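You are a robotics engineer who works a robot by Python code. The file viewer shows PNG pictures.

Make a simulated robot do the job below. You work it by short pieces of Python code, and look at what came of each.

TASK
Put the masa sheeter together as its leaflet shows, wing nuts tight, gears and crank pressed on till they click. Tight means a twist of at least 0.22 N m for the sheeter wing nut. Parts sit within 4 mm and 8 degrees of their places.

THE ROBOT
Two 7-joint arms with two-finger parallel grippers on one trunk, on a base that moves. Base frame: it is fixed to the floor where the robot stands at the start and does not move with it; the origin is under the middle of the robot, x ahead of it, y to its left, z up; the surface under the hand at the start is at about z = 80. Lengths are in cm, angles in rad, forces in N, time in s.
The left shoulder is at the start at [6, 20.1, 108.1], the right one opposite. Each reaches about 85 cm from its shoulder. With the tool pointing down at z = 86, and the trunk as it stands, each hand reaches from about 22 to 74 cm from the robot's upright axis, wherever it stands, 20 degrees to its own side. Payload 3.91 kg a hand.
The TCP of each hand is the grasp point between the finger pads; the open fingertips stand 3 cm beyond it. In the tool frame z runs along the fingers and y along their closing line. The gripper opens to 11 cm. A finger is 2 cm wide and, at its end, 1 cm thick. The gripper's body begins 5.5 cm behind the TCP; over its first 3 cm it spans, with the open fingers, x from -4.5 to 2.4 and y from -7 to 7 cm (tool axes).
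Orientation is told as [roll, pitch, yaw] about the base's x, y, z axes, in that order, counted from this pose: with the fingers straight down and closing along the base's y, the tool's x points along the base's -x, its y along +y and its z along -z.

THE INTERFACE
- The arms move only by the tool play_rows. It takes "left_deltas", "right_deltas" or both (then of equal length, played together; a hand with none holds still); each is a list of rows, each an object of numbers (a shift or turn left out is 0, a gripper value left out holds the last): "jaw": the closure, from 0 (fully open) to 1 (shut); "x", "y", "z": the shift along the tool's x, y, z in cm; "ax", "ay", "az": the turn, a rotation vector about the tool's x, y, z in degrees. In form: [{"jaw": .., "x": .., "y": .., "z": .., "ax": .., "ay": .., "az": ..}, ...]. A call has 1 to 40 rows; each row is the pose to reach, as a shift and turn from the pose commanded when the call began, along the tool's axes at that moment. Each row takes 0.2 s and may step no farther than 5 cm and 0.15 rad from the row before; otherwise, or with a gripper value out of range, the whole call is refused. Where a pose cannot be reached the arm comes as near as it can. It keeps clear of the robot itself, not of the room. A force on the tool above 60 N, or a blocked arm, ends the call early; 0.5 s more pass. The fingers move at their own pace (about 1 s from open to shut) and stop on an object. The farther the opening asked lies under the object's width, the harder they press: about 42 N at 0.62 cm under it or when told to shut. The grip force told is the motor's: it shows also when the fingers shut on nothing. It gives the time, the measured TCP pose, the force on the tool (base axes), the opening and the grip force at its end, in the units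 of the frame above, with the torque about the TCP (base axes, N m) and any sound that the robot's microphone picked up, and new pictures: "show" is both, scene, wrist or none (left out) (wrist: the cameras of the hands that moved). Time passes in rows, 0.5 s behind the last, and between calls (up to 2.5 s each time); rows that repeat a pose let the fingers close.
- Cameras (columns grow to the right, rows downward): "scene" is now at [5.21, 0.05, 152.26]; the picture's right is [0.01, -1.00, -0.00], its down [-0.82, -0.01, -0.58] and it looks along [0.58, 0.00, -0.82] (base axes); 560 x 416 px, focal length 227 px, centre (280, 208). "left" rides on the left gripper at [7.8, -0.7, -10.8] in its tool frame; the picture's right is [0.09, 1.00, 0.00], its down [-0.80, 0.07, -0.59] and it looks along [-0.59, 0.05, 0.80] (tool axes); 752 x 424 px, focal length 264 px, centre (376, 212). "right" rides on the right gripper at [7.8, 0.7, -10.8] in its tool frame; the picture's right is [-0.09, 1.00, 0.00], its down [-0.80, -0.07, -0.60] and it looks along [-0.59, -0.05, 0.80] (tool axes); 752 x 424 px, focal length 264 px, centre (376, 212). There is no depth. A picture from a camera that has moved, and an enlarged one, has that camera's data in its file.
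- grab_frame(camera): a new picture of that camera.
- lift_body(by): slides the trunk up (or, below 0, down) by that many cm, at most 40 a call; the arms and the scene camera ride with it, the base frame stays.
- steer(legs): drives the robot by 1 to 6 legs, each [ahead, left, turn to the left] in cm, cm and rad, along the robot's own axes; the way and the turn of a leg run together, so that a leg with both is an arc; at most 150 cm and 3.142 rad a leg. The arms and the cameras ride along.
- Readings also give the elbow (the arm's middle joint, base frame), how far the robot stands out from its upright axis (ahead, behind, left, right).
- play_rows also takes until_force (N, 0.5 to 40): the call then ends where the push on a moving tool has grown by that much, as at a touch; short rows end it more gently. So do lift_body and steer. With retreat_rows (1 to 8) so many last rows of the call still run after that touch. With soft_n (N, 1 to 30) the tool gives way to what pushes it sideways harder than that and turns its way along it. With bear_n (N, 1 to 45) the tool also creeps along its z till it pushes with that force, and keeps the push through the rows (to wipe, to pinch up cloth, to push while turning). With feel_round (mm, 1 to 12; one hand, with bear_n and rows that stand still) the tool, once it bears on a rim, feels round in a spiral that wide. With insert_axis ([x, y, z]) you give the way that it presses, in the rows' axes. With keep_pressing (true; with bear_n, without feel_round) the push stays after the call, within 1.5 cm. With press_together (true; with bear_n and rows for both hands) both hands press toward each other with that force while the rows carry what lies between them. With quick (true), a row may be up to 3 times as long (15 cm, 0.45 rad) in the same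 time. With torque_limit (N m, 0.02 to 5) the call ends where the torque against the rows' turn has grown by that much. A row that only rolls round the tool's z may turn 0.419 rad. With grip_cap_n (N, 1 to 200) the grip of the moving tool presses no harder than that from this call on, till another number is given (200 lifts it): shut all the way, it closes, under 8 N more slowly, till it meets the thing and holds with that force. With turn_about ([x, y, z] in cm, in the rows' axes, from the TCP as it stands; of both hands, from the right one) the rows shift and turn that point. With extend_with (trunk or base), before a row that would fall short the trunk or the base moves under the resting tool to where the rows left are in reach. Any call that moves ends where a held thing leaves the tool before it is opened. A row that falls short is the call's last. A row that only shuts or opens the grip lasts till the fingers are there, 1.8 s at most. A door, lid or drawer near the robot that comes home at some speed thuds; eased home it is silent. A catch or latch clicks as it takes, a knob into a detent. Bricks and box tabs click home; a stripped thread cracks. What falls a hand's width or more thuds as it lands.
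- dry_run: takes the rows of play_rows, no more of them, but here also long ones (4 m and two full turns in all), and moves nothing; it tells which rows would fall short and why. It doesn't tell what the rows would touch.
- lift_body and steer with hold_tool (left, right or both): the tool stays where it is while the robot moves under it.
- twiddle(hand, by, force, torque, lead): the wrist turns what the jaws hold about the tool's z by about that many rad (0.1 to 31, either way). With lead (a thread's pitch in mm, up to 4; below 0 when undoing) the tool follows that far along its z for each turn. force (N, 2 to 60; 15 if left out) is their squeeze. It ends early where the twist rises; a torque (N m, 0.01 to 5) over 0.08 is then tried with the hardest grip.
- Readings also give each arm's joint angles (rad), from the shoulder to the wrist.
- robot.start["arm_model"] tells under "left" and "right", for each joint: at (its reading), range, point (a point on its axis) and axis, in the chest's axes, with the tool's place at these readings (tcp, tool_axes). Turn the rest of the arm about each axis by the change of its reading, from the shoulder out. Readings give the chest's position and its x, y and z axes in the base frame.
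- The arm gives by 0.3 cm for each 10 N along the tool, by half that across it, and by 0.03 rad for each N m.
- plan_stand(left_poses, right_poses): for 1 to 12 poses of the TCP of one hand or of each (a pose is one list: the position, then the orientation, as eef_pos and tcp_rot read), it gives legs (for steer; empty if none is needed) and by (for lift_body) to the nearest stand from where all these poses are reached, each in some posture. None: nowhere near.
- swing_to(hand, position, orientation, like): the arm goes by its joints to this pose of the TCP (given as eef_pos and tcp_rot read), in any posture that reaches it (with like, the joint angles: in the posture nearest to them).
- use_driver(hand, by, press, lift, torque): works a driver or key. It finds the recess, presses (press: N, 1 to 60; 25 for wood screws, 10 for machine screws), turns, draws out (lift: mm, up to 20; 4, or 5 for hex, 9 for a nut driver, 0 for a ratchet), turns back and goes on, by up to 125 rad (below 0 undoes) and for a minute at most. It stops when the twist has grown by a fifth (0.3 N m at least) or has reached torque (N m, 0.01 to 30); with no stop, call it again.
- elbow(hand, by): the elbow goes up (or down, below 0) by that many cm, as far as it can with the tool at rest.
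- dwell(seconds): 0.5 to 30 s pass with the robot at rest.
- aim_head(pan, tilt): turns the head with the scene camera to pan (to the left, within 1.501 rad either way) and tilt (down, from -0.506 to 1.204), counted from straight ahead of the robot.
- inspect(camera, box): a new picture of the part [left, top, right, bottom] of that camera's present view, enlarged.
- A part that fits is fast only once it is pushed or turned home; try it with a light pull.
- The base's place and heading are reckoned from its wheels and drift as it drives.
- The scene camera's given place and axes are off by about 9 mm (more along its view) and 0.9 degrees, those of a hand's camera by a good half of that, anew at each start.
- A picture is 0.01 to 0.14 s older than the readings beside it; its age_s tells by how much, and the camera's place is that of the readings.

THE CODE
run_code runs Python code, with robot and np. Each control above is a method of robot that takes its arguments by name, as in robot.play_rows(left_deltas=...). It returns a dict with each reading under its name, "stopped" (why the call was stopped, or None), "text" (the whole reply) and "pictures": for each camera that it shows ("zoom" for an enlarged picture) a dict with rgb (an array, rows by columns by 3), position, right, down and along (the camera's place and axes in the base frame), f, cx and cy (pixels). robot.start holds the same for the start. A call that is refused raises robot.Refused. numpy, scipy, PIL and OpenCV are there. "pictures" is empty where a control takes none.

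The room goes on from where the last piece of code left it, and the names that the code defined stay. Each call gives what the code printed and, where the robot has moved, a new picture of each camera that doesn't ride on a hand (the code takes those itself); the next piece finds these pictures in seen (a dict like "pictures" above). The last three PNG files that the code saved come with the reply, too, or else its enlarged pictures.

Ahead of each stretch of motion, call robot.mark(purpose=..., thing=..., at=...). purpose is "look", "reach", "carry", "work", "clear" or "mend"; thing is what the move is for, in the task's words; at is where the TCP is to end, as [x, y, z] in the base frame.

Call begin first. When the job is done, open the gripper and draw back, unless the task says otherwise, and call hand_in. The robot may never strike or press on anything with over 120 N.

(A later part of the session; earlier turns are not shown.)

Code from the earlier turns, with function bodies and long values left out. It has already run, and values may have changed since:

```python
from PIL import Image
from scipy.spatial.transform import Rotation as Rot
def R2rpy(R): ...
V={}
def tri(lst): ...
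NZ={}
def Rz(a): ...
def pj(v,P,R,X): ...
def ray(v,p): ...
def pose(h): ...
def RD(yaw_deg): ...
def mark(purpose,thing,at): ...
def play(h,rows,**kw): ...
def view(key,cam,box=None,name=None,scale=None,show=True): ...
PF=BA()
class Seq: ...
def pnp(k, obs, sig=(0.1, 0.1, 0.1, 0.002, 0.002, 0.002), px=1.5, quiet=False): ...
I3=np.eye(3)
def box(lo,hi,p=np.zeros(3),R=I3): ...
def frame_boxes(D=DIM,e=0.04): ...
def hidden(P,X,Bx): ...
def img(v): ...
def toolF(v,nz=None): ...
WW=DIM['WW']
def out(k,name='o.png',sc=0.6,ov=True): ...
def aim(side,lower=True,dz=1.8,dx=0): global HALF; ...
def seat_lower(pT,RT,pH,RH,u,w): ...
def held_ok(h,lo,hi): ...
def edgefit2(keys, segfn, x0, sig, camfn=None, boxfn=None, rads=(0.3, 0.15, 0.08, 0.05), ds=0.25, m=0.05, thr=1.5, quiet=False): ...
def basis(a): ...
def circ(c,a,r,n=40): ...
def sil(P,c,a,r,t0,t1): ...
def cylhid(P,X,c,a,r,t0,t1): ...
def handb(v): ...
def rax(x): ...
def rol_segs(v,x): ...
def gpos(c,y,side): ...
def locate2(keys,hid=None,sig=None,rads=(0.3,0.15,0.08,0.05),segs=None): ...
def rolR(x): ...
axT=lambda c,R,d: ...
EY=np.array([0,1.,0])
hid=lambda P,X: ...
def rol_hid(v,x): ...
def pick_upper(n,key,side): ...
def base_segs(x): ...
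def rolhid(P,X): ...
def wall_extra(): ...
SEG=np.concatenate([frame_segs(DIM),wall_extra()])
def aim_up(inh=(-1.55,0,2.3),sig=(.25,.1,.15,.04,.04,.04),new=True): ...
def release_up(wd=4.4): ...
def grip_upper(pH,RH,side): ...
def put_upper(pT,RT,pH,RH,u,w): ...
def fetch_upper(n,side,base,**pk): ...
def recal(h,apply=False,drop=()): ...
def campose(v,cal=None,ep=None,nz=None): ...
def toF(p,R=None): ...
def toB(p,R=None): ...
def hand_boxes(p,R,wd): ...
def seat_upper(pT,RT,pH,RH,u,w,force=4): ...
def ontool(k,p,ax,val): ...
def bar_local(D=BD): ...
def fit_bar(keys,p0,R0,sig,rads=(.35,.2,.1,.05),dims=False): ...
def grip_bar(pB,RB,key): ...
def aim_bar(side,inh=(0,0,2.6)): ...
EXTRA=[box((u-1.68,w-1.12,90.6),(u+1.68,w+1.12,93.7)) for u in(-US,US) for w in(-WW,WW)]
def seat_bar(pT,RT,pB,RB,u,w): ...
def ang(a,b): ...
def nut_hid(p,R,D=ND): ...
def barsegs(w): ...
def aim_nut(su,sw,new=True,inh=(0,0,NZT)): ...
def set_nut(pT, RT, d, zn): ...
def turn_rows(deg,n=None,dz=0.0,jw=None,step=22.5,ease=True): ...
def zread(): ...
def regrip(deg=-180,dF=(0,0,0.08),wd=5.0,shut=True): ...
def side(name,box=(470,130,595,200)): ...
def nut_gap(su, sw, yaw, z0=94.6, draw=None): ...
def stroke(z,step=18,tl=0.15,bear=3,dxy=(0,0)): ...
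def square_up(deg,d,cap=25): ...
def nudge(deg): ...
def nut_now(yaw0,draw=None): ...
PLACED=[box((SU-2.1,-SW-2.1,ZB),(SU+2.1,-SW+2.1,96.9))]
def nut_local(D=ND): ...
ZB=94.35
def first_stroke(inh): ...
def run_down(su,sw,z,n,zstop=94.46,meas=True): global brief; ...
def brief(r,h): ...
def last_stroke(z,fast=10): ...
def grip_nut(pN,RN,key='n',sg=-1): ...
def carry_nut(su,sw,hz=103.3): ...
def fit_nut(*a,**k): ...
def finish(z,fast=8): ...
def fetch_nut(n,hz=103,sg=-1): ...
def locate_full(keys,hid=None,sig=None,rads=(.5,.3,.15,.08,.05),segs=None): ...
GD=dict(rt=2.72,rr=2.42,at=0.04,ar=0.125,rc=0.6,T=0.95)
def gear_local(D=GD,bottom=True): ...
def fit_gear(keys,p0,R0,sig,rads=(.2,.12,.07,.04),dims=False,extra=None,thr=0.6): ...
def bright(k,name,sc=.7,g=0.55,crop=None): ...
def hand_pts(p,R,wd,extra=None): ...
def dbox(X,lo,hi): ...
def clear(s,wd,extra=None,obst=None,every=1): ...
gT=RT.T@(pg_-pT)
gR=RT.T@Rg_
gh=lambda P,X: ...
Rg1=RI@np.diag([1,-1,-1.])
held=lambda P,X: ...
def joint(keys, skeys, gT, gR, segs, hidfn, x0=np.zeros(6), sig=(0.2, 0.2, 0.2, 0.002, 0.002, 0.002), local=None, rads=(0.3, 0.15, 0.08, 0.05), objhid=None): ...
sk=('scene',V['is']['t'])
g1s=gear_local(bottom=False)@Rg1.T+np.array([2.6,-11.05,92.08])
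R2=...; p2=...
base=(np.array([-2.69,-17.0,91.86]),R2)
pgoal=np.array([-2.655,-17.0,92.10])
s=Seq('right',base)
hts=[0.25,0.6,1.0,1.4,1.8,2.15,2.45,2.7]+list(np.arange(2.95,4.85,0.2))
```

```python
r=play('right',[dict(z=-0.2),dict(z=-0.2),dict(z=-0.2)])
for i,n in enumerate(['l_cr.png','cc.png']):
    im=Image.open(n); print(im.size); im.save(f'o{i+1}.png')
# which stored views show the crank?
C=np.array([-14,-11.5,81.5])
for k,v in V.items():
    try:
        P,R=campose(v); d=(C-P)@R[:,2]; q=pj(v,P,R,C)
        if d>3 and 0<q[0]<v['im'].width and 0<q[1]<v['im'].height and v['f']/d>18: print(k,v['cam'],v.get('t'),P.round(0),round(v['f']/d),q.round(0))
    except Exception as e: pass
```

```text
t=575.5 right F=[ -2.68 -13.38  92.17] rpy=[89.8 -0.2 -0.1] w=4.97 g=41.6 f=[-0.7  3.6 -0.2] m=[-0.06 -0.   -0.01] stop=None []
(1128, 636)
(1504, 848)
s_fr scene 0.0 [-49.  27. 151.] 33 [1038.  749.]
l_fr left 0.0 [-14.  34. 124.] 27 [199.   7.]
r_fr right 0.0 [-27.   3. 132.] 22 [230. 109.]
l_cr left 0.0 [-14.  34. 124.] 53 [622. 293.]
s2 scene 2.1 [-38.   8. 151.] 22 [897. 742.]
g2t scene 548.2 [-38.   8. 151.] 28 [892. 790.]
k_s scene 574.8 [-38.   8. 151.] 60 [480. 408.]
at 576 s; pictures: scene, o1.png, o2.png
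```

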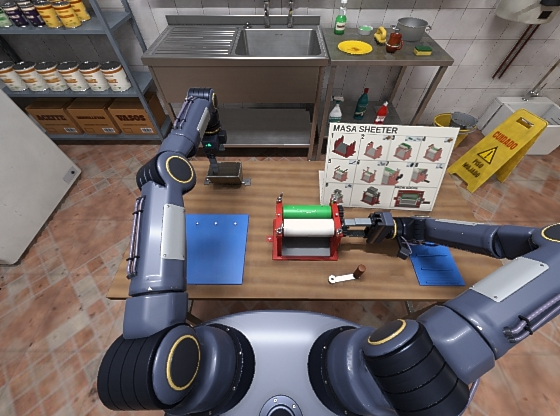

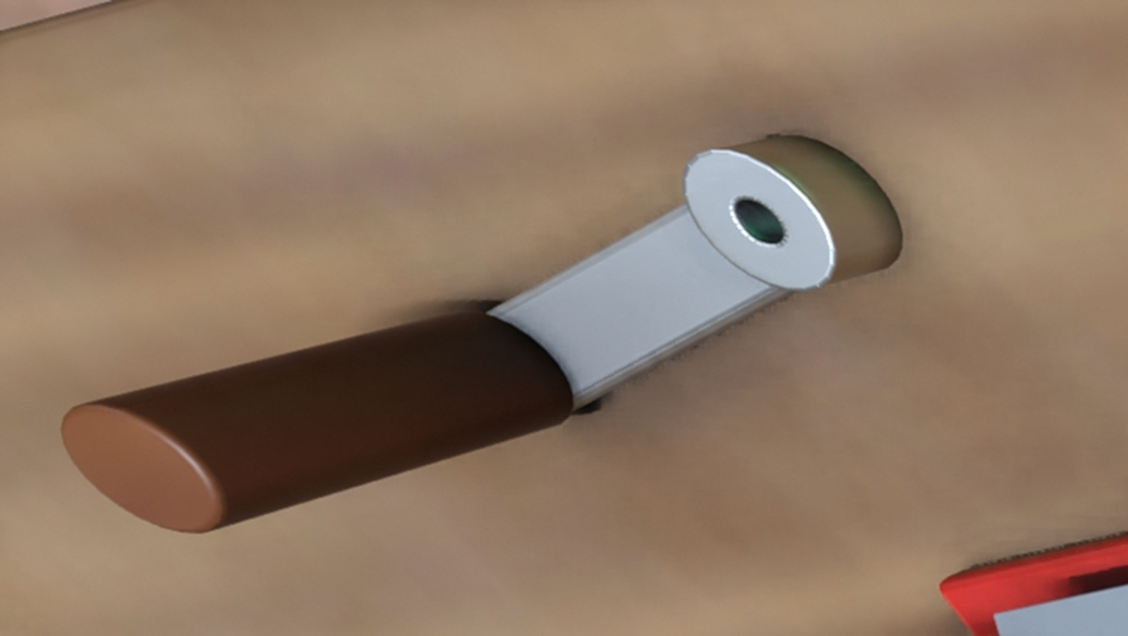

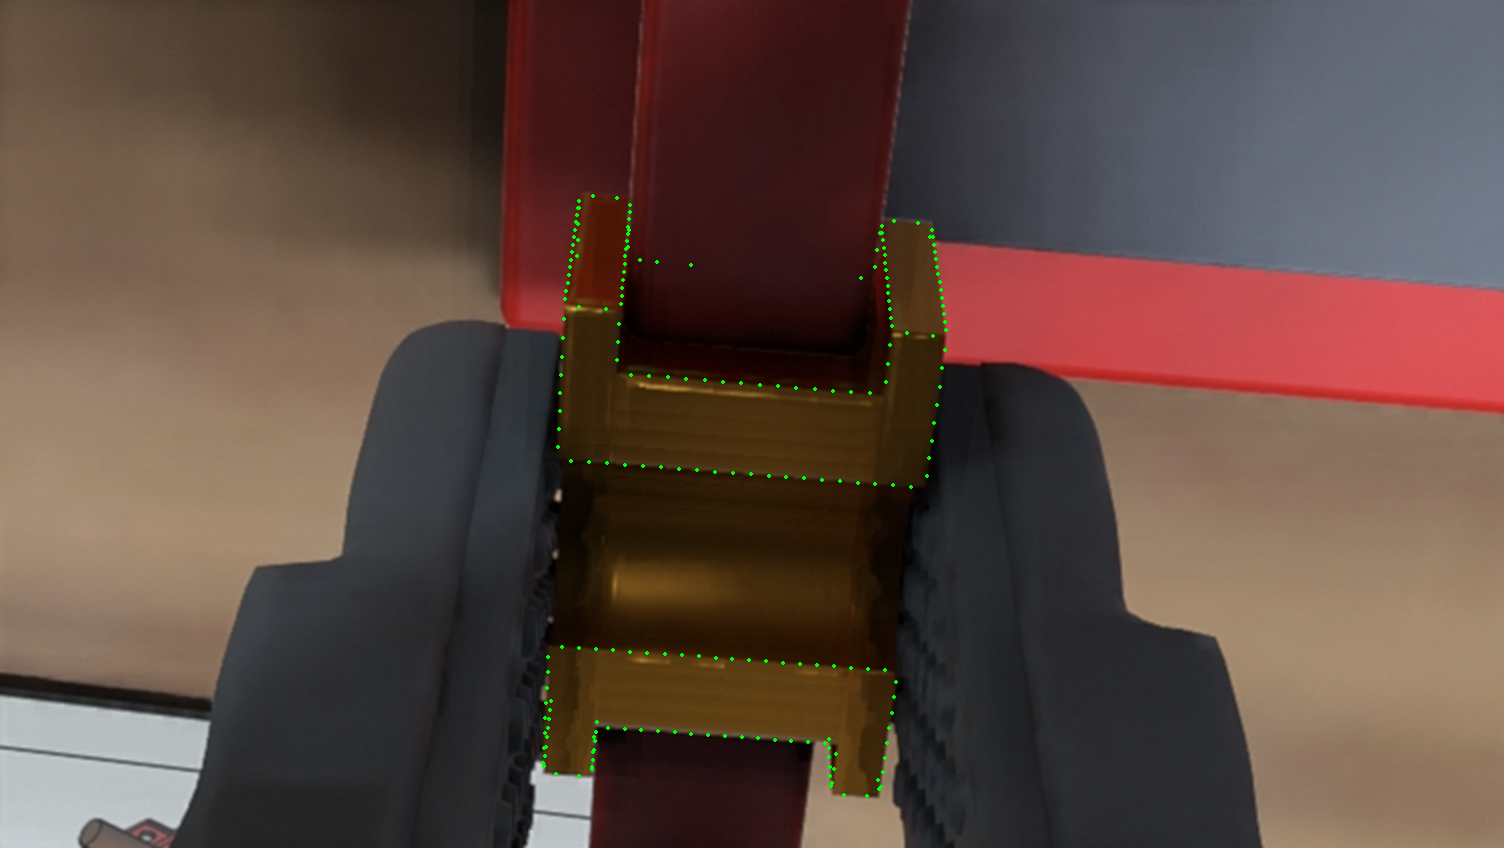

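```python
view('j5b','right',[350,155,400,225],scale=2,show=False)
def cropv(k,box,size):
    v=V[k]; s=v['f']/264.; x0=376-v['cx']/s; y0=212-v['cy']/s
    return v['im'].crop([int((box[0]-x0)*s),int((box[1]-y0)*s),int((box[2]-x0)*s),int((box[3]-y0)*s)]).resize(size,Image.LANCZOS)
im=Image.new('RGB',(1200,560))
for i,k in enumerate(['j3b','j4b','j5b']): im.paste(cropv(k,(352,160,398,224),(400,560)),(400*i,0))
Image.fromarray((255*(np.asarray(im)/255.)**.5).astype(np.uint8)).save('o1.png')
CD=dict(rh=1.2,th=1.3,ri=0.42,L=7.8,rk=1.1,z0=-0.8,z1=5.8,aw=0.9)
def crank_segs(P,p,R,D):
    X,Y,Zc=R.T; k=p+X*D['L']
    S=[circ(p,Zc,D['rh'],30),circ(p,Zc,D['ri'],16),circ(p-Zc*D['th'],Zc,D['rh'],30),sil(P,p,Zc,D['rh'],-D['th'],0),
       circ(k+Zc*D['z1'],Zc,D['rk']-.03,30),circ(k+Zc*D['z0'],Zc,D['rk'],30),sil(P,k,Zc,D['rk'],D['z0'],D['z1']-.1),
       np.array([[p+X*1.0+s*Y*D['aw']+Zc*(D['z0']-.1),p+X*(D['L']-.8)+s*Y*D['aw']+Zc*(D['z0']-.1)] for s in(-1,1)])]
    return np.concatenate(S)
def crank_hid(p,R,D):
    X,Y,Zc=R.T; k=p+X*D['L']
    return lambda P,Q: cylhid(P,Q,p,Zc,D['rh']-.04,-D['th']+.03,-.03)|cylhid(P,Q,k,Zc,D['rk']-.08,D['z0']+.03,D['z1']-.03)|hidden(P,Q,[box((0,-D['aw']+.1,D['z0']-.45),(D['L']+.8,D['aw']-.1,D['z0']-.12),p,R)])
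def fit_crank(keys,p0,R0,sig,dims=(),rads=(.3,.2,.12,.07,.04),extra=None,dsig=.2):
    dn=list(dims); pr=lambda x:(p0+R0@x[:3],R0@Rot.from_rotvec(x[3:6]).as_matrix()); dd=lambda x:{**CD,**dict(zip(dn,x[6:]))}
    for k in keys: V[k].pop('ov',None)
    sf=lambda v,x: crank_segs(campose(v)[0],*pr(x),dd(x))
    def bx(v,x):
        hb=handb(v) if 'rd' in v else []; ch=crank_hid(*pr(x),dd(x)); return lambda P,X: (hidden(P,X,hb) if hb else False)|ch(P,X)|(extra(P,X) if extra else False)
    x=edgefit2(keys,sf,np.r_[np.zeros(6),[CD[n] for n in dn]],np.r_[sig,[dsig]*len(dn)],None,bx,rads=rads,ds=.15,m=.03,thr=0.8); CD.update(dict(zip(dn,x[6:])))
    return pr(x)
hub=tri([('k_s',(276,444)),('l_cr',(758,220))]); hk=tri([('k_s',(824,241)),('l_cr',(143,468))]); print(hub,hk)
```

```text
[-14.59   -8.009  81.439] [-13.266 -15.719  87.253]
at 576 s; pictures: o1.png
```

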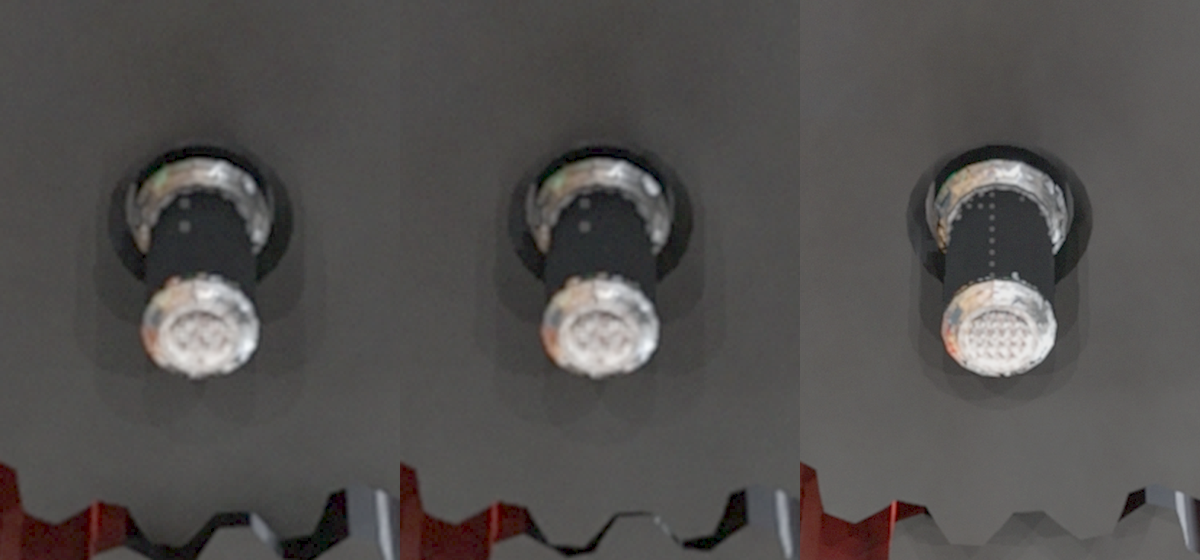

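```python
yaw=np.arctan2(hk[1]-hub[1],hk[0]-hub[0]); print(np.degrees(yaw))
pC,RC=fit_crank(['k_s','l_cr'],hub,Rz(yaw),[.2,.2,.2,.03,.05,.03],dims=list(CD))
print(pC,np.degrees(Rot.from_matrix(RC).as_euler('xyz')),{k:round(v,2) for k,v in CD.items()})
out('k_s','o1.png',.8); out('l_cr','o2.png',.8)
view('k_t','scene',[270,195,360,262],scale=2,show=False); out('k_t','o3.png',1)
```

```text
-80.25184802722471
edgefit n 692 inl 0.9 med 0.67 [ 0.038 -0.002 -0.075 -0.002 -0.004  0.002  1.176  1.581  0.409  7.858  1.087 -0.819  5.868  0.852]
[-14.586  -8.046  81.364] [ -0.09   -0.228 -80.145] {'rh': np.float64(1.18), 'th': np.float64(1.58), 'ri': np.float64(0.41), 'L': np.float64(7.86), 'rk': np.float64(1.09), 'z0': np.float64(-0.82), 'z1': np.float64(5.87), 'aw': np.float64(0.85)}
at 576 s; pictures: o1.png, o2.png, o3.png
```

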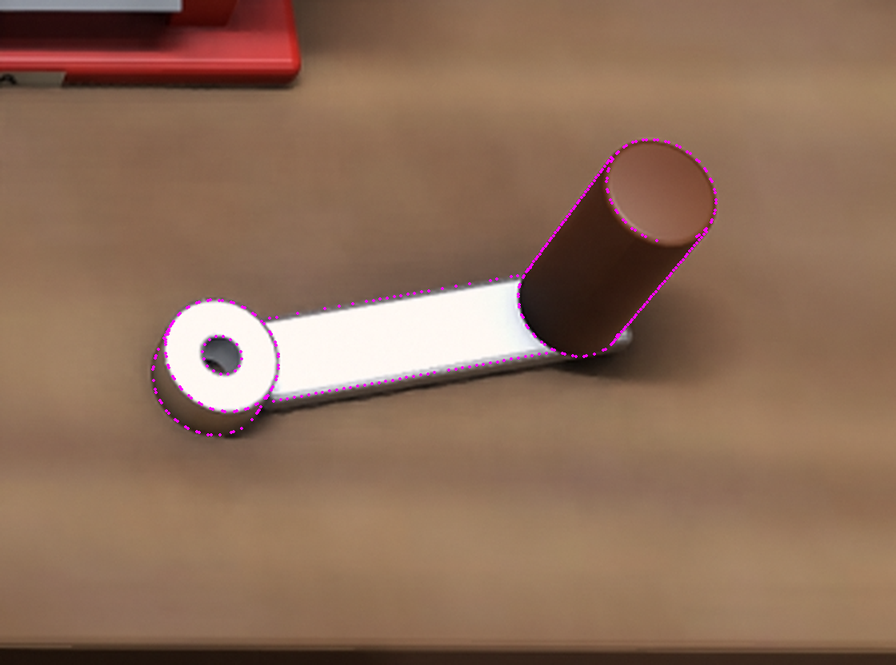

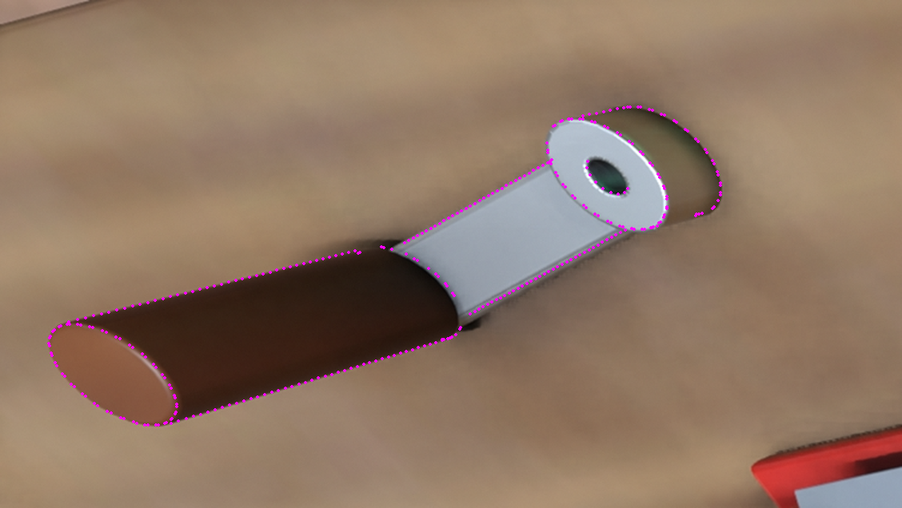

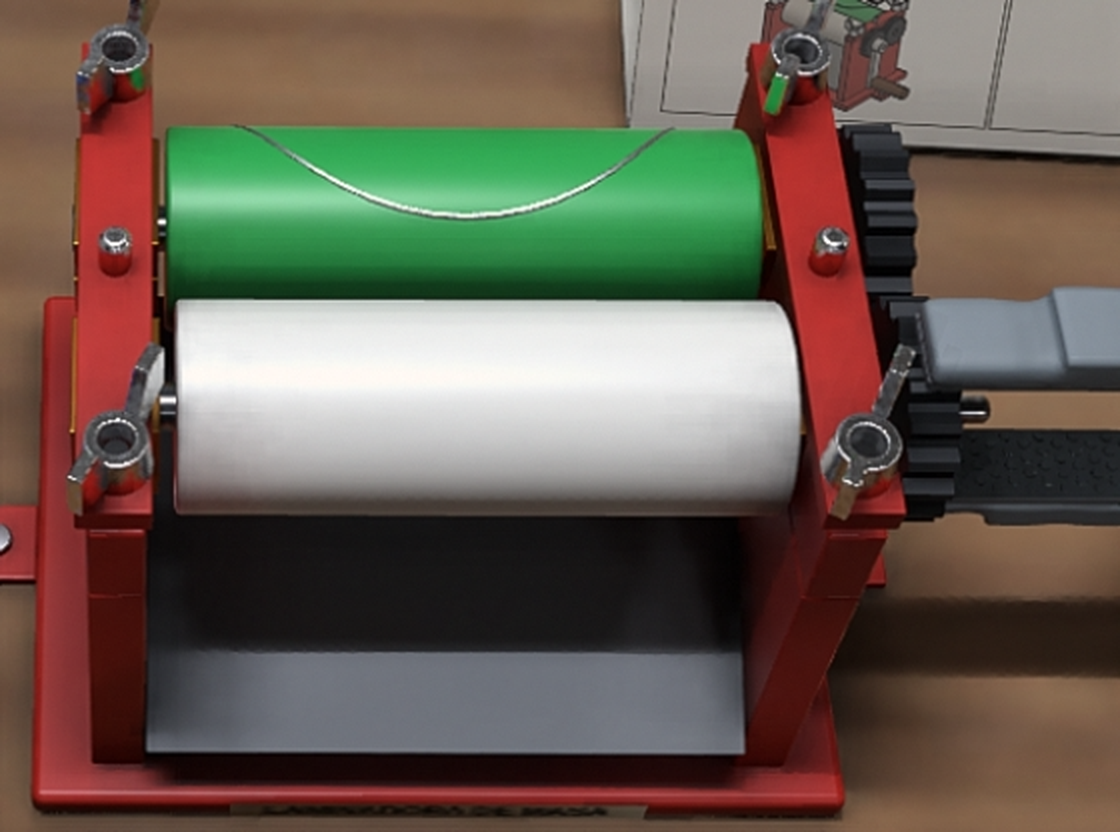

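```python
view('k_h','scene',[335,195,445,277],scale=2,show=False); bright('k_h','o1.png',1,.55)
view('k_r','right',[0,0,752,424],scale=2,show=False)
for px in [(277,646),(1227,597),(368,532),(1134,485),(300,660),(1215,617),(270,685),(1255,650),(137,845),(1420,845)]:
    print(px,ontool('k_r',px,0,2.4).round(2))
for nm,px in (('green L',(168,200)),('green R',(762,200)),('white L',(177,400)),('white R',(800,400))):
    u=2.61 if 'green' in nm else -2.61
    P,R=campose(V['k_t']); d=ray('k_t',px)[1] if isinstance(ray('k_t',px),tuple) else ray('k_t',px)
    t=np.linspace(50,90,4001); X=P+np.outer(t,d/np.linalg.norm(d)); i=np.argmax(np.hypot(X[:,0]-u,X[:,2]-92.1)<2.62); print(nm,X[i])
```

```text
(277, 646) [ 2.4  -5.36 -7.49]
(1227, 597) [ 2.4   5.41 -7.47]
(368, 532) [ 2.4  -5.32 -5.72]
(1134, 485) [ 2.4   5.43 -5.71]
(300, 660) [ 2.4  -4.94 -7.68]
(1215, 617) [ 2.4   5.13 -7.7 ]
(270, 685) [ 2.4  -5.08 -7.97]
(1255, 650) [ 2.4   5.25 -8.08]
(137, 845) [ 2.4  -5.22 -9.39]
(1420, 845) [ 2.4   5.29 -9.64]
green L [ 1.759  7.246 94.574]
green R [ 1.798 -7.287 94.59 ]
white L [-3.823  7.063 94.421]
white R [-3.784 -7.488 94.44 ]
at 576 s; pictures: o1.png
```

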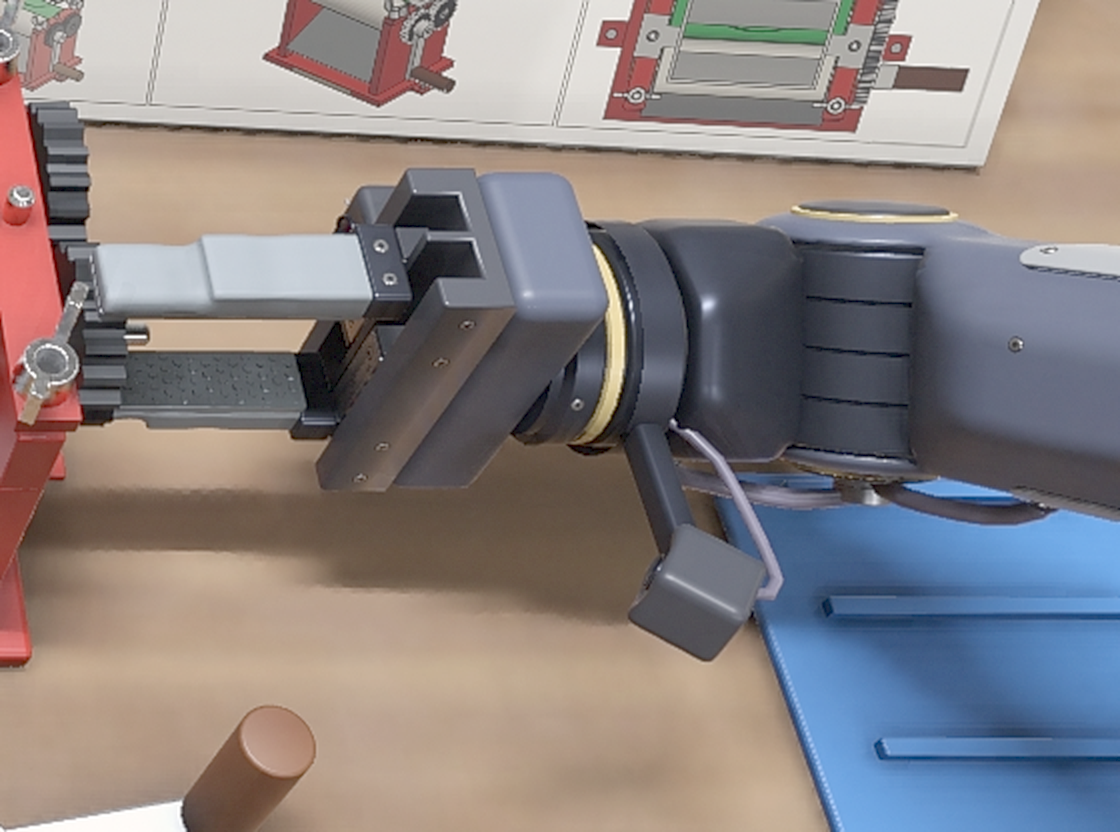

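```python
def hand_pts(p,R,wd,extra=None):
    P=[]
    Bx=[box((-2.4,-5.4,-10.6),(2.4,5.4,-5.6)),box((-4.5,-2.5,-10.6),(-2.4,2.5,-5.6)),box((6.3,-1.5,-14),(10.3,2.7,-10)),box((3,-1,-14),(7,1.5,-11.5)),box((-4,-4,-30),(4,4,-10.6))]+hand_boxes(np.zeros(3),I3,wd)[1:]
    for lo,hi,_,_ in Bx+(extra or []):
        g=np.stack(np.meshgrid(*[np.linspace(a,b,max(2,int((b-a)/0.7)+1)) for a,b in zip(lo,hi)]),-1).reshape(-1,3); P.append(g)
    return np.concatenate(P)@R.T+p
OBST={'sheeter':((-7,-9.6,80),(7,9.6,94.8)),'nut':((-7.5,-9.5,94),(-3.7,-7.4,96.9)),'gears':((-5.4,-11.3,89.3),(5.4,-9,94.9)),'tip':((-3,-12.7,91.7),(-2.2,-11,92.5)),'handle':((-14.4,-16.9,80),(-12.1,-14.6,87.4))}
yC=-80.15
s=Seq('right').grip(6.4).to([(-2.65,-19,92.1),(-9,-20,97),(-15.8,-10.5,96),(pC[0],pC[1],86.5)],RD(yC),blend=[3,5,5],rwin=(0.15,0.85),width=4.0,w0=.35)
clear(s,6.4); s.dry()
```

```text
0 [ -2.7 -13.4  92.2] [90. -0. -0.] leaf 14.0 table 6.8 {'sheeter': 0.7, 'nut': 0.8, 'gears': 0.3, 'tip': 2.7, 'handle': 7.3}
1 [ -2.7 -13.5  92.2] [90. -0. -0.] leaf 14.0 table 6.8 {'sheeter': 0.8, 'nut': 0.9, 'gears': 0.3, 'tip': 2.7, 'handle': 7.3}
2 [ -2.7 -13.8  92.2] [90. -0. -0.] leaf 14.0 table 6.8 {'sheeter': 1.1, 'nut': 1.2, 'gears': 0.3, 'tip': 2.7, 'handle': 7.5}
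3 [ -2.7 -14.2  92.2] [90. -0. -0.] leaf 13.9 table 6.8 {'sheeter': 1.6, 'nut': 1.7, 'gears': 0.3, 'tip': 2.7, 'handle': 7.6}
4 [ -2.7 -14.9  92.2] [90. -0. -0.] leaf 13.9 table 6.8 {'sheeter': 2.2, 'nut': 2.3, 'gears': 0.6, 'tip': 2.7, 'handle': 7.9}
5 [ -2.7 -15.7  92.1] [90. -0. -0.] leaf 13.9 table 6.8 {'sheeter': 3.1, 'nut': 3.2, 'gears': 1.4, 'tip': 2.7, 'handle': 8.3}
6 [ -2.7 -16.8  92.2] [89.  1. -1.] leaf 14.5 table 6.9 {'sheeter': 4.1, 'nut': 4.1, 'gears': 2.4, 'tip': 2.9, 'handle': 8.3}
7 [ -3.  -17.9  92.4] [87.  2. -2.] leaf 15.9 table 7.2 {'sheeter': 5.1, 'nut': 5.1, 'gears': 3.4, 'tip': 3.5, 'handle': 7.9}
8 [ -3.8 -18.9  93. ] [84.  4. -5.] leaf 17.4 table 8.0 {'sheeter': 6.0, 'nut': 5.9, 'gears': 4.3, 'tip': 4.2, 'handle': 7.2}
9 [ -4.8 -19.3  93.8] [80.  7. -8.] leaf 19.2 table 9.0 {'sheeter': 6.4, 'nut': 6.1, 'gears': 4.7, 'tip': 4.7, 'handle': 6.3}
10 [ -5.9 -19.5  94.6] [ 75.  10. -13.] leaf 21.2 table 9.6 {'sheeter': 6.5, 'nut': 6.1, 'gears': 4.9, 'tip': 5.3, 'handle': 5.4}
11 [ -7.1 -19.5  95.4] [ 70.  12. -18.] leaf 23.2 table 10.3 {'sheeter': 6.5, 'nut': 6.0, 'gears': 5.1, 'tip': 5.9, 'handle': 4.8}
12 [ -8.3 -19.2  96. ] [ 64.  14. -23.] leaf 25.2 table 10.8 {'sheeter': 6.3, 'nut': 5.6, 'gears': 5.0, 'tip': 6.2, 'handle': 4.4}
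13 [ -9.5 -18.5  96.4] [ 58.  16. -29.] leaf 26.7 table 11.1 {'sheeter': 5.7, 'nut': 4.8, 'gears': 4.7, 'tip': 6.3, 'handle': 4.3}
14 [-10.5 -17.6  96.6] [ 51.  17. -34.] leaf 27.2 table 11.3 {'sheeter': 5.0, 'nut': 3.9, 'gears': 4.2, 'tip': 6.3, 'handle': 4.1}
15 [-11.5 -16.5  96.6] [ 45.  17. -40.] leaf 27.6 table 11.4 {'sheeter': 4.2, 'nut': 3.0, 'gears': 3.5, 'tip': 6.3, 'handle': 4.0}
16 [-12.3 -15.4  96.5] [ 39.  17. -46.] leaf 27.9 table 11.4 {'sheeter': 3.3, 'nut': 2.3, 'gears': 3.1, 'tip': 6.2, 'handle': 4.0}
17 [-13.1 -14.2  96.4] [ 32.  16. -52.] leaf 28.2 table 11.4 {'sheeter': 2.8, 'nut': 2.1, 'gears': 3.2, 'tip': 6.4, 'handle': 4.1}
18 [-13.9 -13.1  96.1] [ 26.  14. -57.] leaf 28.4 table 11.4 {'sheeter': 2.5, 'nut': 2.2, 'gears': 3.7, 'tip': 6.6, 'handle': 4.3}
19 [-14.5 -12.   95.5] [ 20.  12. -62.] leaf 28.5 table 11.1 {'sheeter': 2.8, 'nut': 2.4, 'gears': 4.3, 'tip': 6.9, 'handle': 4.7}
20 [-15.  -11.   94.7] [ 15.  10. -67.] leaf 28.4 table 10.5 {'sheeter': 3.2, 'nut': 2.8, 'gears': 4.8, 'tip': 7.3, 'handle': 4.9}
21 [-15.3 -10.2  93.5] [ 10.   7. -72.] leaf 28.0 table 9.7 {'sheeter': 3.4, 'nut': 3.0, 'gears': 5.0, 'tip': 7.6, 'handle': 5.0}
22 [-15.3  -9.6  92.3] [  6.   4. -75.] leaf 27.6 table 8.7 {'sheeter': 3.4, 'nut': 3.0, 'gears': 5.0, 'tip': 7.6, 'handle': 5.1}
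23 [-15.2  -9.2  90.9] [  3.   2. -78.] leaf 27.1 table 7.6 {'sheeter': 3.3, 'nut': 2.3, 'gears': 4.6, 'tip': 7.6, 'handle': 5.2}
24 [-15.   -8.9  89.8] [  1.   1. -79.] leaf 26.7 table 6.6 {'sheeter': 2.5, 'nut': 2.0, 'gears': 4.0, 'tip': 7.0, 'handle': 5.3}
25 [-14.9  -8.6  88.8] [  0.   0. -80.] leaf 26.4 table 5.7 {'sheeter': 2.2, 'nut': 1.7, 'gears': 3.8, 'tip': 6.5, 'handle': 5.5}
26 [-14.8  -8.4  87.9] [  0.   0. -80.] leaf 26.1 table 4.9 {'sheeter': 2.1, 'nut': 1.6, 'gears': 3.6, 'tip': 6.2, 'handle': 5.7}
27 [-14.7  -8.3  87.3] [  0.   0. -80.] leaf 25.9 table 4.3 {'sheeter': 2.0, 'nut': 1.5, 'gears': 3.6, 'tip': 6.1, 'handle': 5.7}
28 [-14.6  -8.1  86.9] [  0.   0. -80.] leaf 25.8 table 3.8 {'sheeter': 1.9, 'nut': 1.4, 'gears': 3.5, 'tip': 6.1, 'handle': 5.4}
29 [-14.6  -8.1  86.6] [  0.   0. -80.] leaf 25.7 table 3.5 {'sheeter': 1.9, 'nut': 1.4, 'gears': 3.5, 'tip': 6.1, 'handle': 5.2}
30 [-14.6  -8.   86.5] [  0.   0. -80.] leaf 25.7 table 3.5 {'sheeter': 1.9, 'nut': 1.4, 'gears': 3.5, 'tip': 6.0, 'handle': 5.1}
31 every row is in reach
at 576 s; pictures: scene
```

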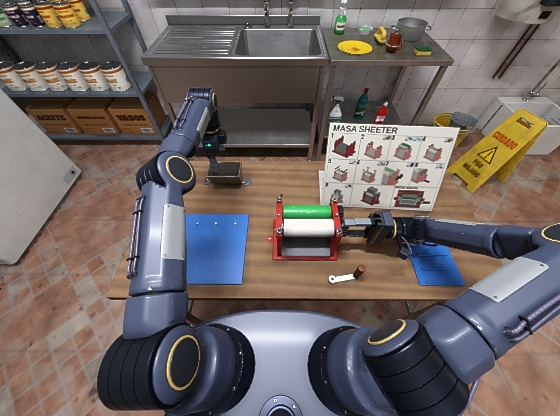

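```python
mark('clear','second gear',pose('right')[0])
r=Seq('right').grip(6.4).run()
tg=np.array([pC[0]-.25,pC[1]-.05,87])
mark('reach','crank',tg)
s=Seq('right').to([(-2.65,-19.3,92.1),(-10.5,-21,97.5),(-17,-11,96),tg],RD(yC),blend=[3,5,5],rwin=(0.15,0.82),width=4.0,w0=.35).wait(1)
r=s.run()
view('m','right',[0,0,752,424],scale=2,show=False)
view('mb','right',[290,100,460,260],scale=2,show=False)
bright('m','o1.png',.9,.7)
pT,RT=toolF(V['mb']); print(pT,np.degrees(R2rpy(RT)))
pC2,RC2=fit_crank(['mb'],pC,RC,[.25,.25,.15,.003,.003,.01])
print(pC2,np.degrees(Rot.from_matrix(RC2).as_euler('xyz'))); bright('mb','o2.png',.7,.6)
```

```text
t=577.0 right F=[ -2.65 -13.48  92.11] rpy=[89.8 -0.2 -0.1] w=6.47 g=0.1 f=[ 0.5 -0.4 -0.7] m=[ 0.01 -0.01  0.03] stop=None []
t=584.0 right F=[-14.66  -8.04  86.85] rpy=[  0.2   0.2 -80.1] w=4.05 g=0.1 f=[-0.3 -0.1 -0.6] m=[ 0.02 -0.01  0.01] stop=None []
[-14.759  -8.252  86.969] [  0.2     0.282 -80.278]
edgefit n 194 inl 0.94 med 0.8 [-0.076 -0.043  0.235  0.001  0.005 -0.003]
[-14.641  -7.978  81.599] [ -0.044   0.04  -80.344]
at 584 s; pictures: scene, o1.png, o2.png
```

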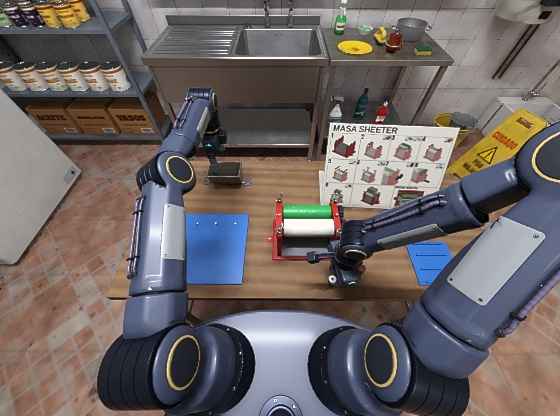

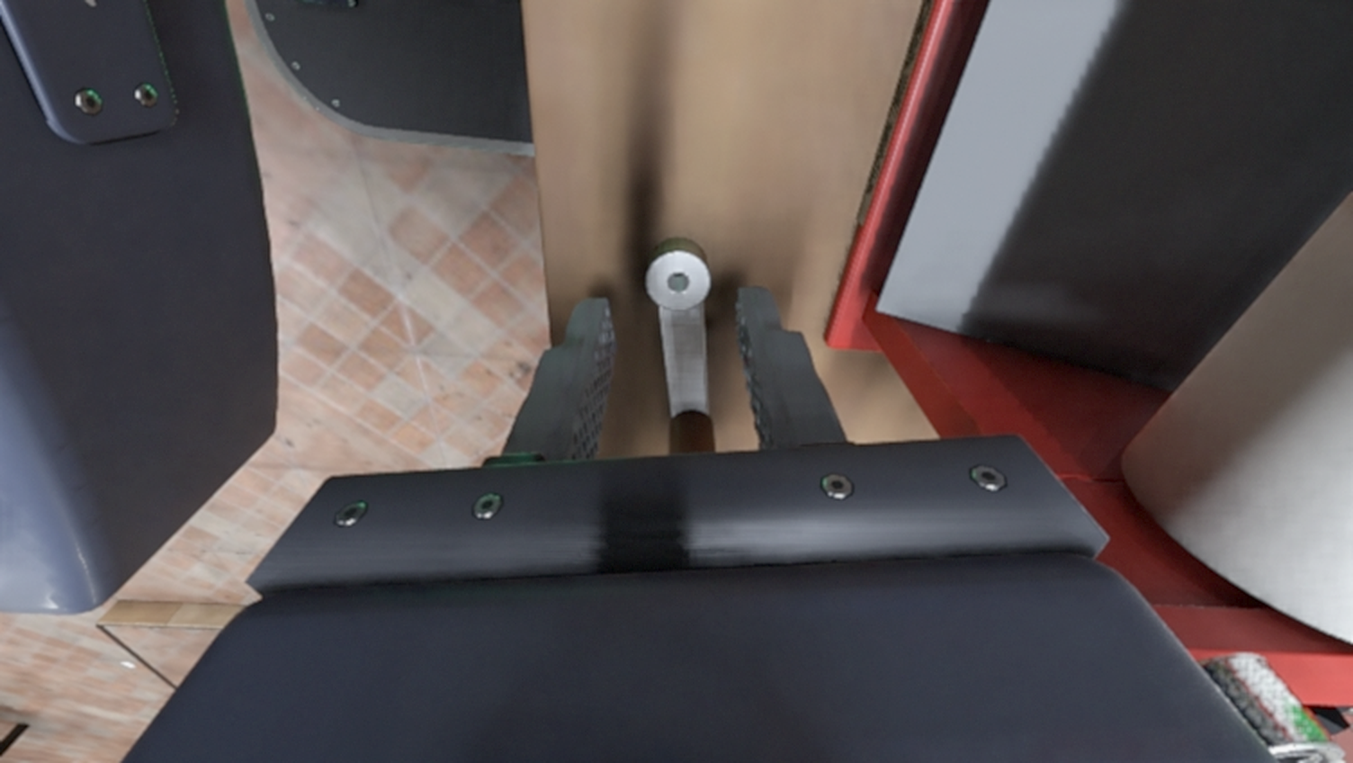

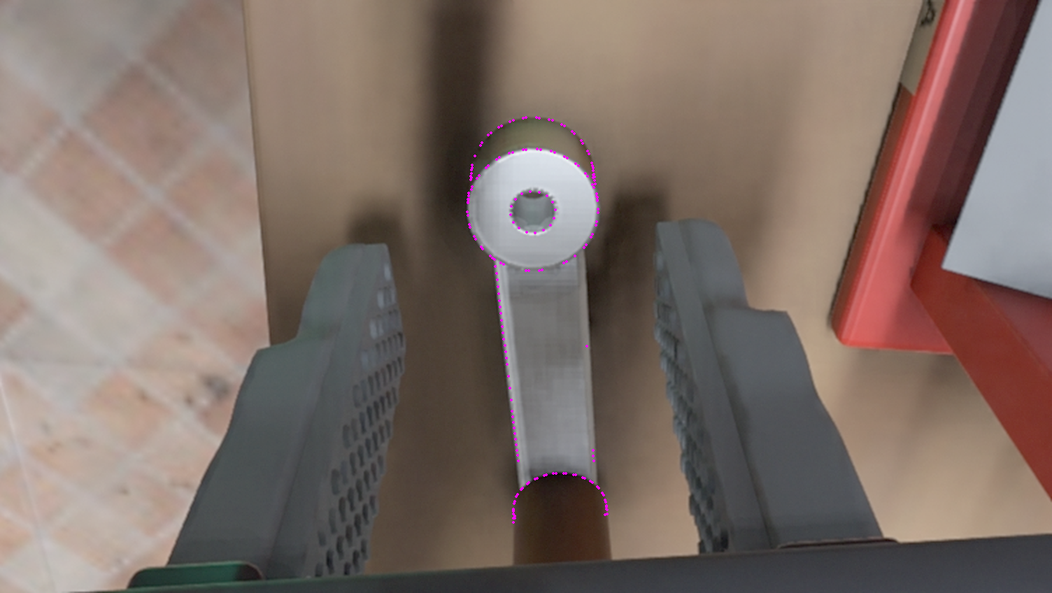

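```python
tg=np.array([pC2[0],pC2[1],83.28])
mark('reach','crank',tg)
r=Seq('right',(pT,RT)).to([tg],RD(-80.3),width=3.4,n=5).wait(1).grip(1.9).grip(1.0).run(grip_cap_n=200)
view('n1','right',[300,130,450,260],scale=2,show=False)
pT,RT=toolF(V['n1']); a,b=fit_crank(['n1'],pC2,RC2,[.15,.15,.15,.01,.02,.02],rads=(.2,.1,.05))
cT=RT.T@(a-pT); cR=RT.T@b; print(cT,np.degrees(Rot.from_matrix(cR@np.diag([-1,1,-1.])).as_rotvec()))
bright('n1','o1.png',.6,.6)
RK=Rot.from_rotvec([np.pi/2,0,0]).as_matrix()@RD(-90); print(RK.round(2))
cb_=[box((-9,-1.1,-4.4),(-6.7,1.1,3.3)),box((-9,-1.2,2.4),(1.2,1.2,3.3))]
p,R=pose('right'); tgK=np.array([-2.61,-17.2,92.1])
s=Seq('right').to([(p[0]-.3,p[1],90),(-14.5,-14,95.5),(-7,-21,95),(-2.61,-20.5,92.3),tgK],RK,blend=[4,5,4,2],rwin=(0.2,0.85)).wait(1)
OBST.pop('handle',None); clear(s,2.3,cb_); s.dry()
```

```text
t=586.4 right F=[-14.65  -7.94  83.26] rpy=[ -0.3  -0.1 -80.3] w=2.28 g=41.8 f=[-0.1 -0.4 -0.1] m=[0.06 0.07 0.01] stop=None []
edgefit n 129 inl 0.77 med 1.19 [-0.082 -0.069  0.079 -0.002 -0.012  0.01 ]
[0.079 0.012 1.483] [-0.138 -0.6   -0.404]
[[-0.  1.  0.]
 [ 0.  0.  1.]
 [ 1.  0. -0.]]
0 [-14.7  -7.9  83.4] [ -0.  -0. -80.] leaf 25.7 table 0.1 {'sheeter': 1.9, 'nut': 1.4, 'gears': 3.5, 'tip': 6.1}
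1 [-14.7  -7.9  83.8] [ -0.  -0. -80.] leaf 25.9 table 0.4 {'sheeter': 1.9, 'nut': 1.4, 'gears': 3.5, 'tip': 6.1}
2 [-14.7  -7.9  84.4] [ -0.  -0. -80.] leaf 26.1 table 1.1 {'sheeter': 1.9, 'nut': 1.4, 'gears': 3.5, 'tip': 6.2}
3 [-14.7  -7.9  85.2] [ -0.  -0. -80.] leaf 26.5 table 1.9 {'sheeter': 2.0, 'nut': 1.5, 'gears': 3.6, 'tip': 6.2}
4 [-14.8  -7.9  86.3] [ -0.  -0. -80.] leaf 26.9 table 3.0 {'sheeter': 2.0, 'nut': 1.5, 'gears': 3.6, 'tip': 6.2}
5 [-14.8  -8.1  87.7] [ -0.   0. -80.] leaf 27.2 table 4.3 {'sheeter': 2.1, 'nut': 1.6, 'gears': 3.7, 'tip': 6.3}
6 [-14.9  -8.5  89.2] [ -0.   3. -80.] leaf 27.4 table 5.5 {'sheeter': 2.2, 'nut': 1.7, 'gears': 3.7, 'tip': 6.5}
7 [-14.8  -9.2  90.7] [  0.   7. -81.] leaf 27.6 table 6.4 {'sheeter': 2.7, 'nut': 1.8, 'gears': 3.8, 'tip': 7.0}
8 [-14.8 -10.2  91.9] [  1.  12. -81.] leaf 27.7 table 6.8 {'sheeter': 3.7, 'nut': 2.1, 'gears': 4.4, 'tip': 7.5}
9 [-14.7 -11.3  93.1] [  1.  19. -82.] leaf 27.8 table 7.0 {'sheeter': 5.0, 'nut': 3.1, 'gears': 5.3, 'tip': 8.1}
10 [-14.4 -12.6  94. ] [  2.  26. -82.] leaf 27.6 table 7.0 {'sheeter': 5.1, 'nut': 4.6, 'gears': 6.3, 'tip': 8.6}
11 [-13.8 -13.9  94.7] [  2.  33. -83.] leaf 27.1 table 6.9 {'sheeter': 5.0, 'nut': 4.7, 'gears': 6.0, 'tip': 8.2}
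12 [-12.9 -15.2  95.1] [  2.  40. -83.] leaf 26.3 table 6.7 {'sheeter': 4.7, 'nut': 4.4, 'gears': 5.6, 'tip': 7.8}
13 [-11.9 -16.4  95.3] [  3.  47. -83.] leaf 25.3 table 6.4 {'sheeter': 4.7, 'nut': 4.5, 'gears': 4.9, 'tip': 6.9}
14 [-10.7 -17.5  95.2] [  3.  55. -84.] leaf 24.3 table 6.0 {'sheeter': 5.0, 'nut': 5.0, 'gears': 4.5, 'tip': 6.1}
15 [ -9.5 -18.6  95.2] [  3.  62. -84.] leaf 23.1 table 5.6 {'sheeter': 5.7, 'nut': 5.7, 'gears': 4.5, 'tip': 5.6}
16 [ -8.3 -19.6  95. ] [  4.  69. -84.] leaf 21.7 table 5.4 {'sheeter': 6.5, 'nut': 6.6, 'gears': 5.1, 'tip': 5.3}
17 [ -6.9 -20.4  94.6] [  4.  76. -85.] leaf 20.0 table 5.1 {'sheeter': 7.3, 'nut': 7.4, 'gears': 5.6, 'tip': 5.2}
18 [ -5.5 -20.8  94. ] [  4.  82. -85.] leaf 18.2 table 4.6 {'sheeter': 7.7, 'nut': 7.8, 'gears': 6.0, 'tip': 5.1}
19 [ -4.1 -20.7  93.2] [  5.  86. -85.] leaf 16.0 table 4.0 {'sheeter': 7.7, 'nut': 7.8, 'gears': 6.0, 'tip': 4.7}
20 [ -3.1 -20.1  92.6] [  5.  89. -85.] leaf 14.2 table 3.5 {'sheeter': 7.2, 'nut': 7.3, 'gears': 5.5, 'tip': 4.1}
21 [ -2.7 -19.2  92.3] [  5.  90. -85.] leaf 13.6 table 3.3 {'sheeter': 6.3, 'nut': 6.4, 'gears': 4.6, 'tip': 3.2}
code144:12: UserWarning: Gimbal lock detected. Setting third angle to zero since it is not possible to uniquely determine all angles.
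  OBST.pop('handle',None); clear(s,2.3,cb_); s.dry()
22 [ -2.6 -18.3  92.2] [90. 90.  0.] leaf 13.6 table 3.2 {'sheeter': 5.4, 'nut': 5.5, 'gears': 3.7, 'tip': 2.3}
23 [ -2.6 -17.7  92.1] [90. 90.  0.] leaf 13.6 table 3.1 {'sheeter': 4.8, 'nut': 4.9, 'gears': 3.1, 'tip': 1.7}
24 [ -2.6 -17.3  92.1] [90. 90.  0.] leaf 13.6 table 3.1 {'sheeter': 4.4, 'nut': 4.6, 'gears': 2.7, 'tip': 1.3}
25 [ -2.6 -17.2  92.1] [90. 90.  0.] leaf 13.6 table 3.1 {'sheeter': 4.3, 'nut': 4.5, 'gears': 2.6, 'tip': 1.2}
26 [ -2.6 -17.2  92.1] [90. 90.  0.] leaf 13.6 table 3.1 {'sheeter': 4.3, 'nut': 4.5, 'gears': 2.6, 'tip': 1.2}
27 every row is in reach
at 586 s; pictures: scene, o1.png
```

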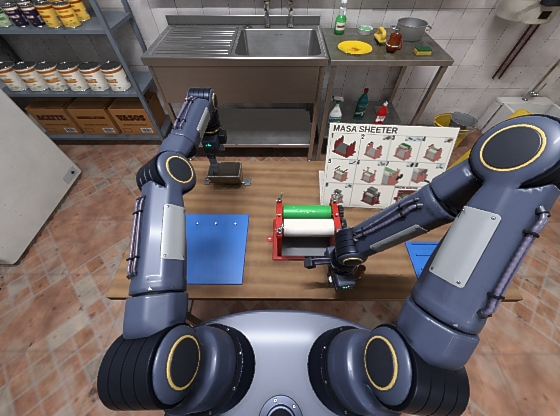

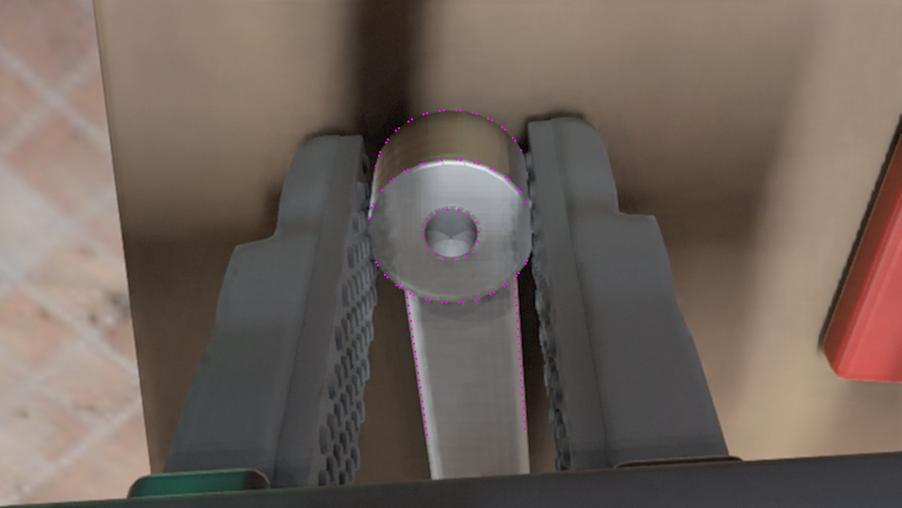

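```python
import warnings; warnings.filterwarnings('ignore')
mark('carry','crank',tgK)
r=s.run()
held_ok('right',2.1,2.5)
view('p','right',[0,0,752,424],scale=2,show=False)
view('pb','right',[300,90,460,260],scale=2,show=False)
view('ps','scene',[328,215,382,255],scale=2,show=False)
bright('p','o1.png',.9,.7); bright('ps','o2.png',1,.7)
pT,RT=toolF(V['pb']); print(pT,np.degrees(Rot.from_matrix(RT@RK.T).as_rotvec()))
a,b=fit_crank(['pb'],pT+RT@cT,RT@cR,[.15,.1,.15,.01,.05,.02],rads=(.2,.1,.05))
cT2=RT.T@(a-pT); cR2=RT.T@b; print(cT2,np.degrees(Rot.from_matrix(cR2@np.diag([-1,1,-1.])).as_rotvec()))
bright('pb','o3.png',.7,.6)
```

```text
t=591.9 right F=[ -2.65 -17.18  91.96] rpy=[94.9 89.7  4.9] w=2.28 g=41.6 f=[-0.1 -0.1 -0.7] m=[-0.02 -0.    0.02] stop=None []
[ -2.607 -17.258  91.98 ] [ 0.068 -0.287  0.216]
edgefit n 128 inl 0.61 med 1.11 [-0.017  0.016  0.05  -0.009  0.022 -0.001]
[0.096 0.027 1.433] [ 0.408  0.687 -0.365]
at 592 s; pictures: scene, o1.png, o2.png, o3.png
```

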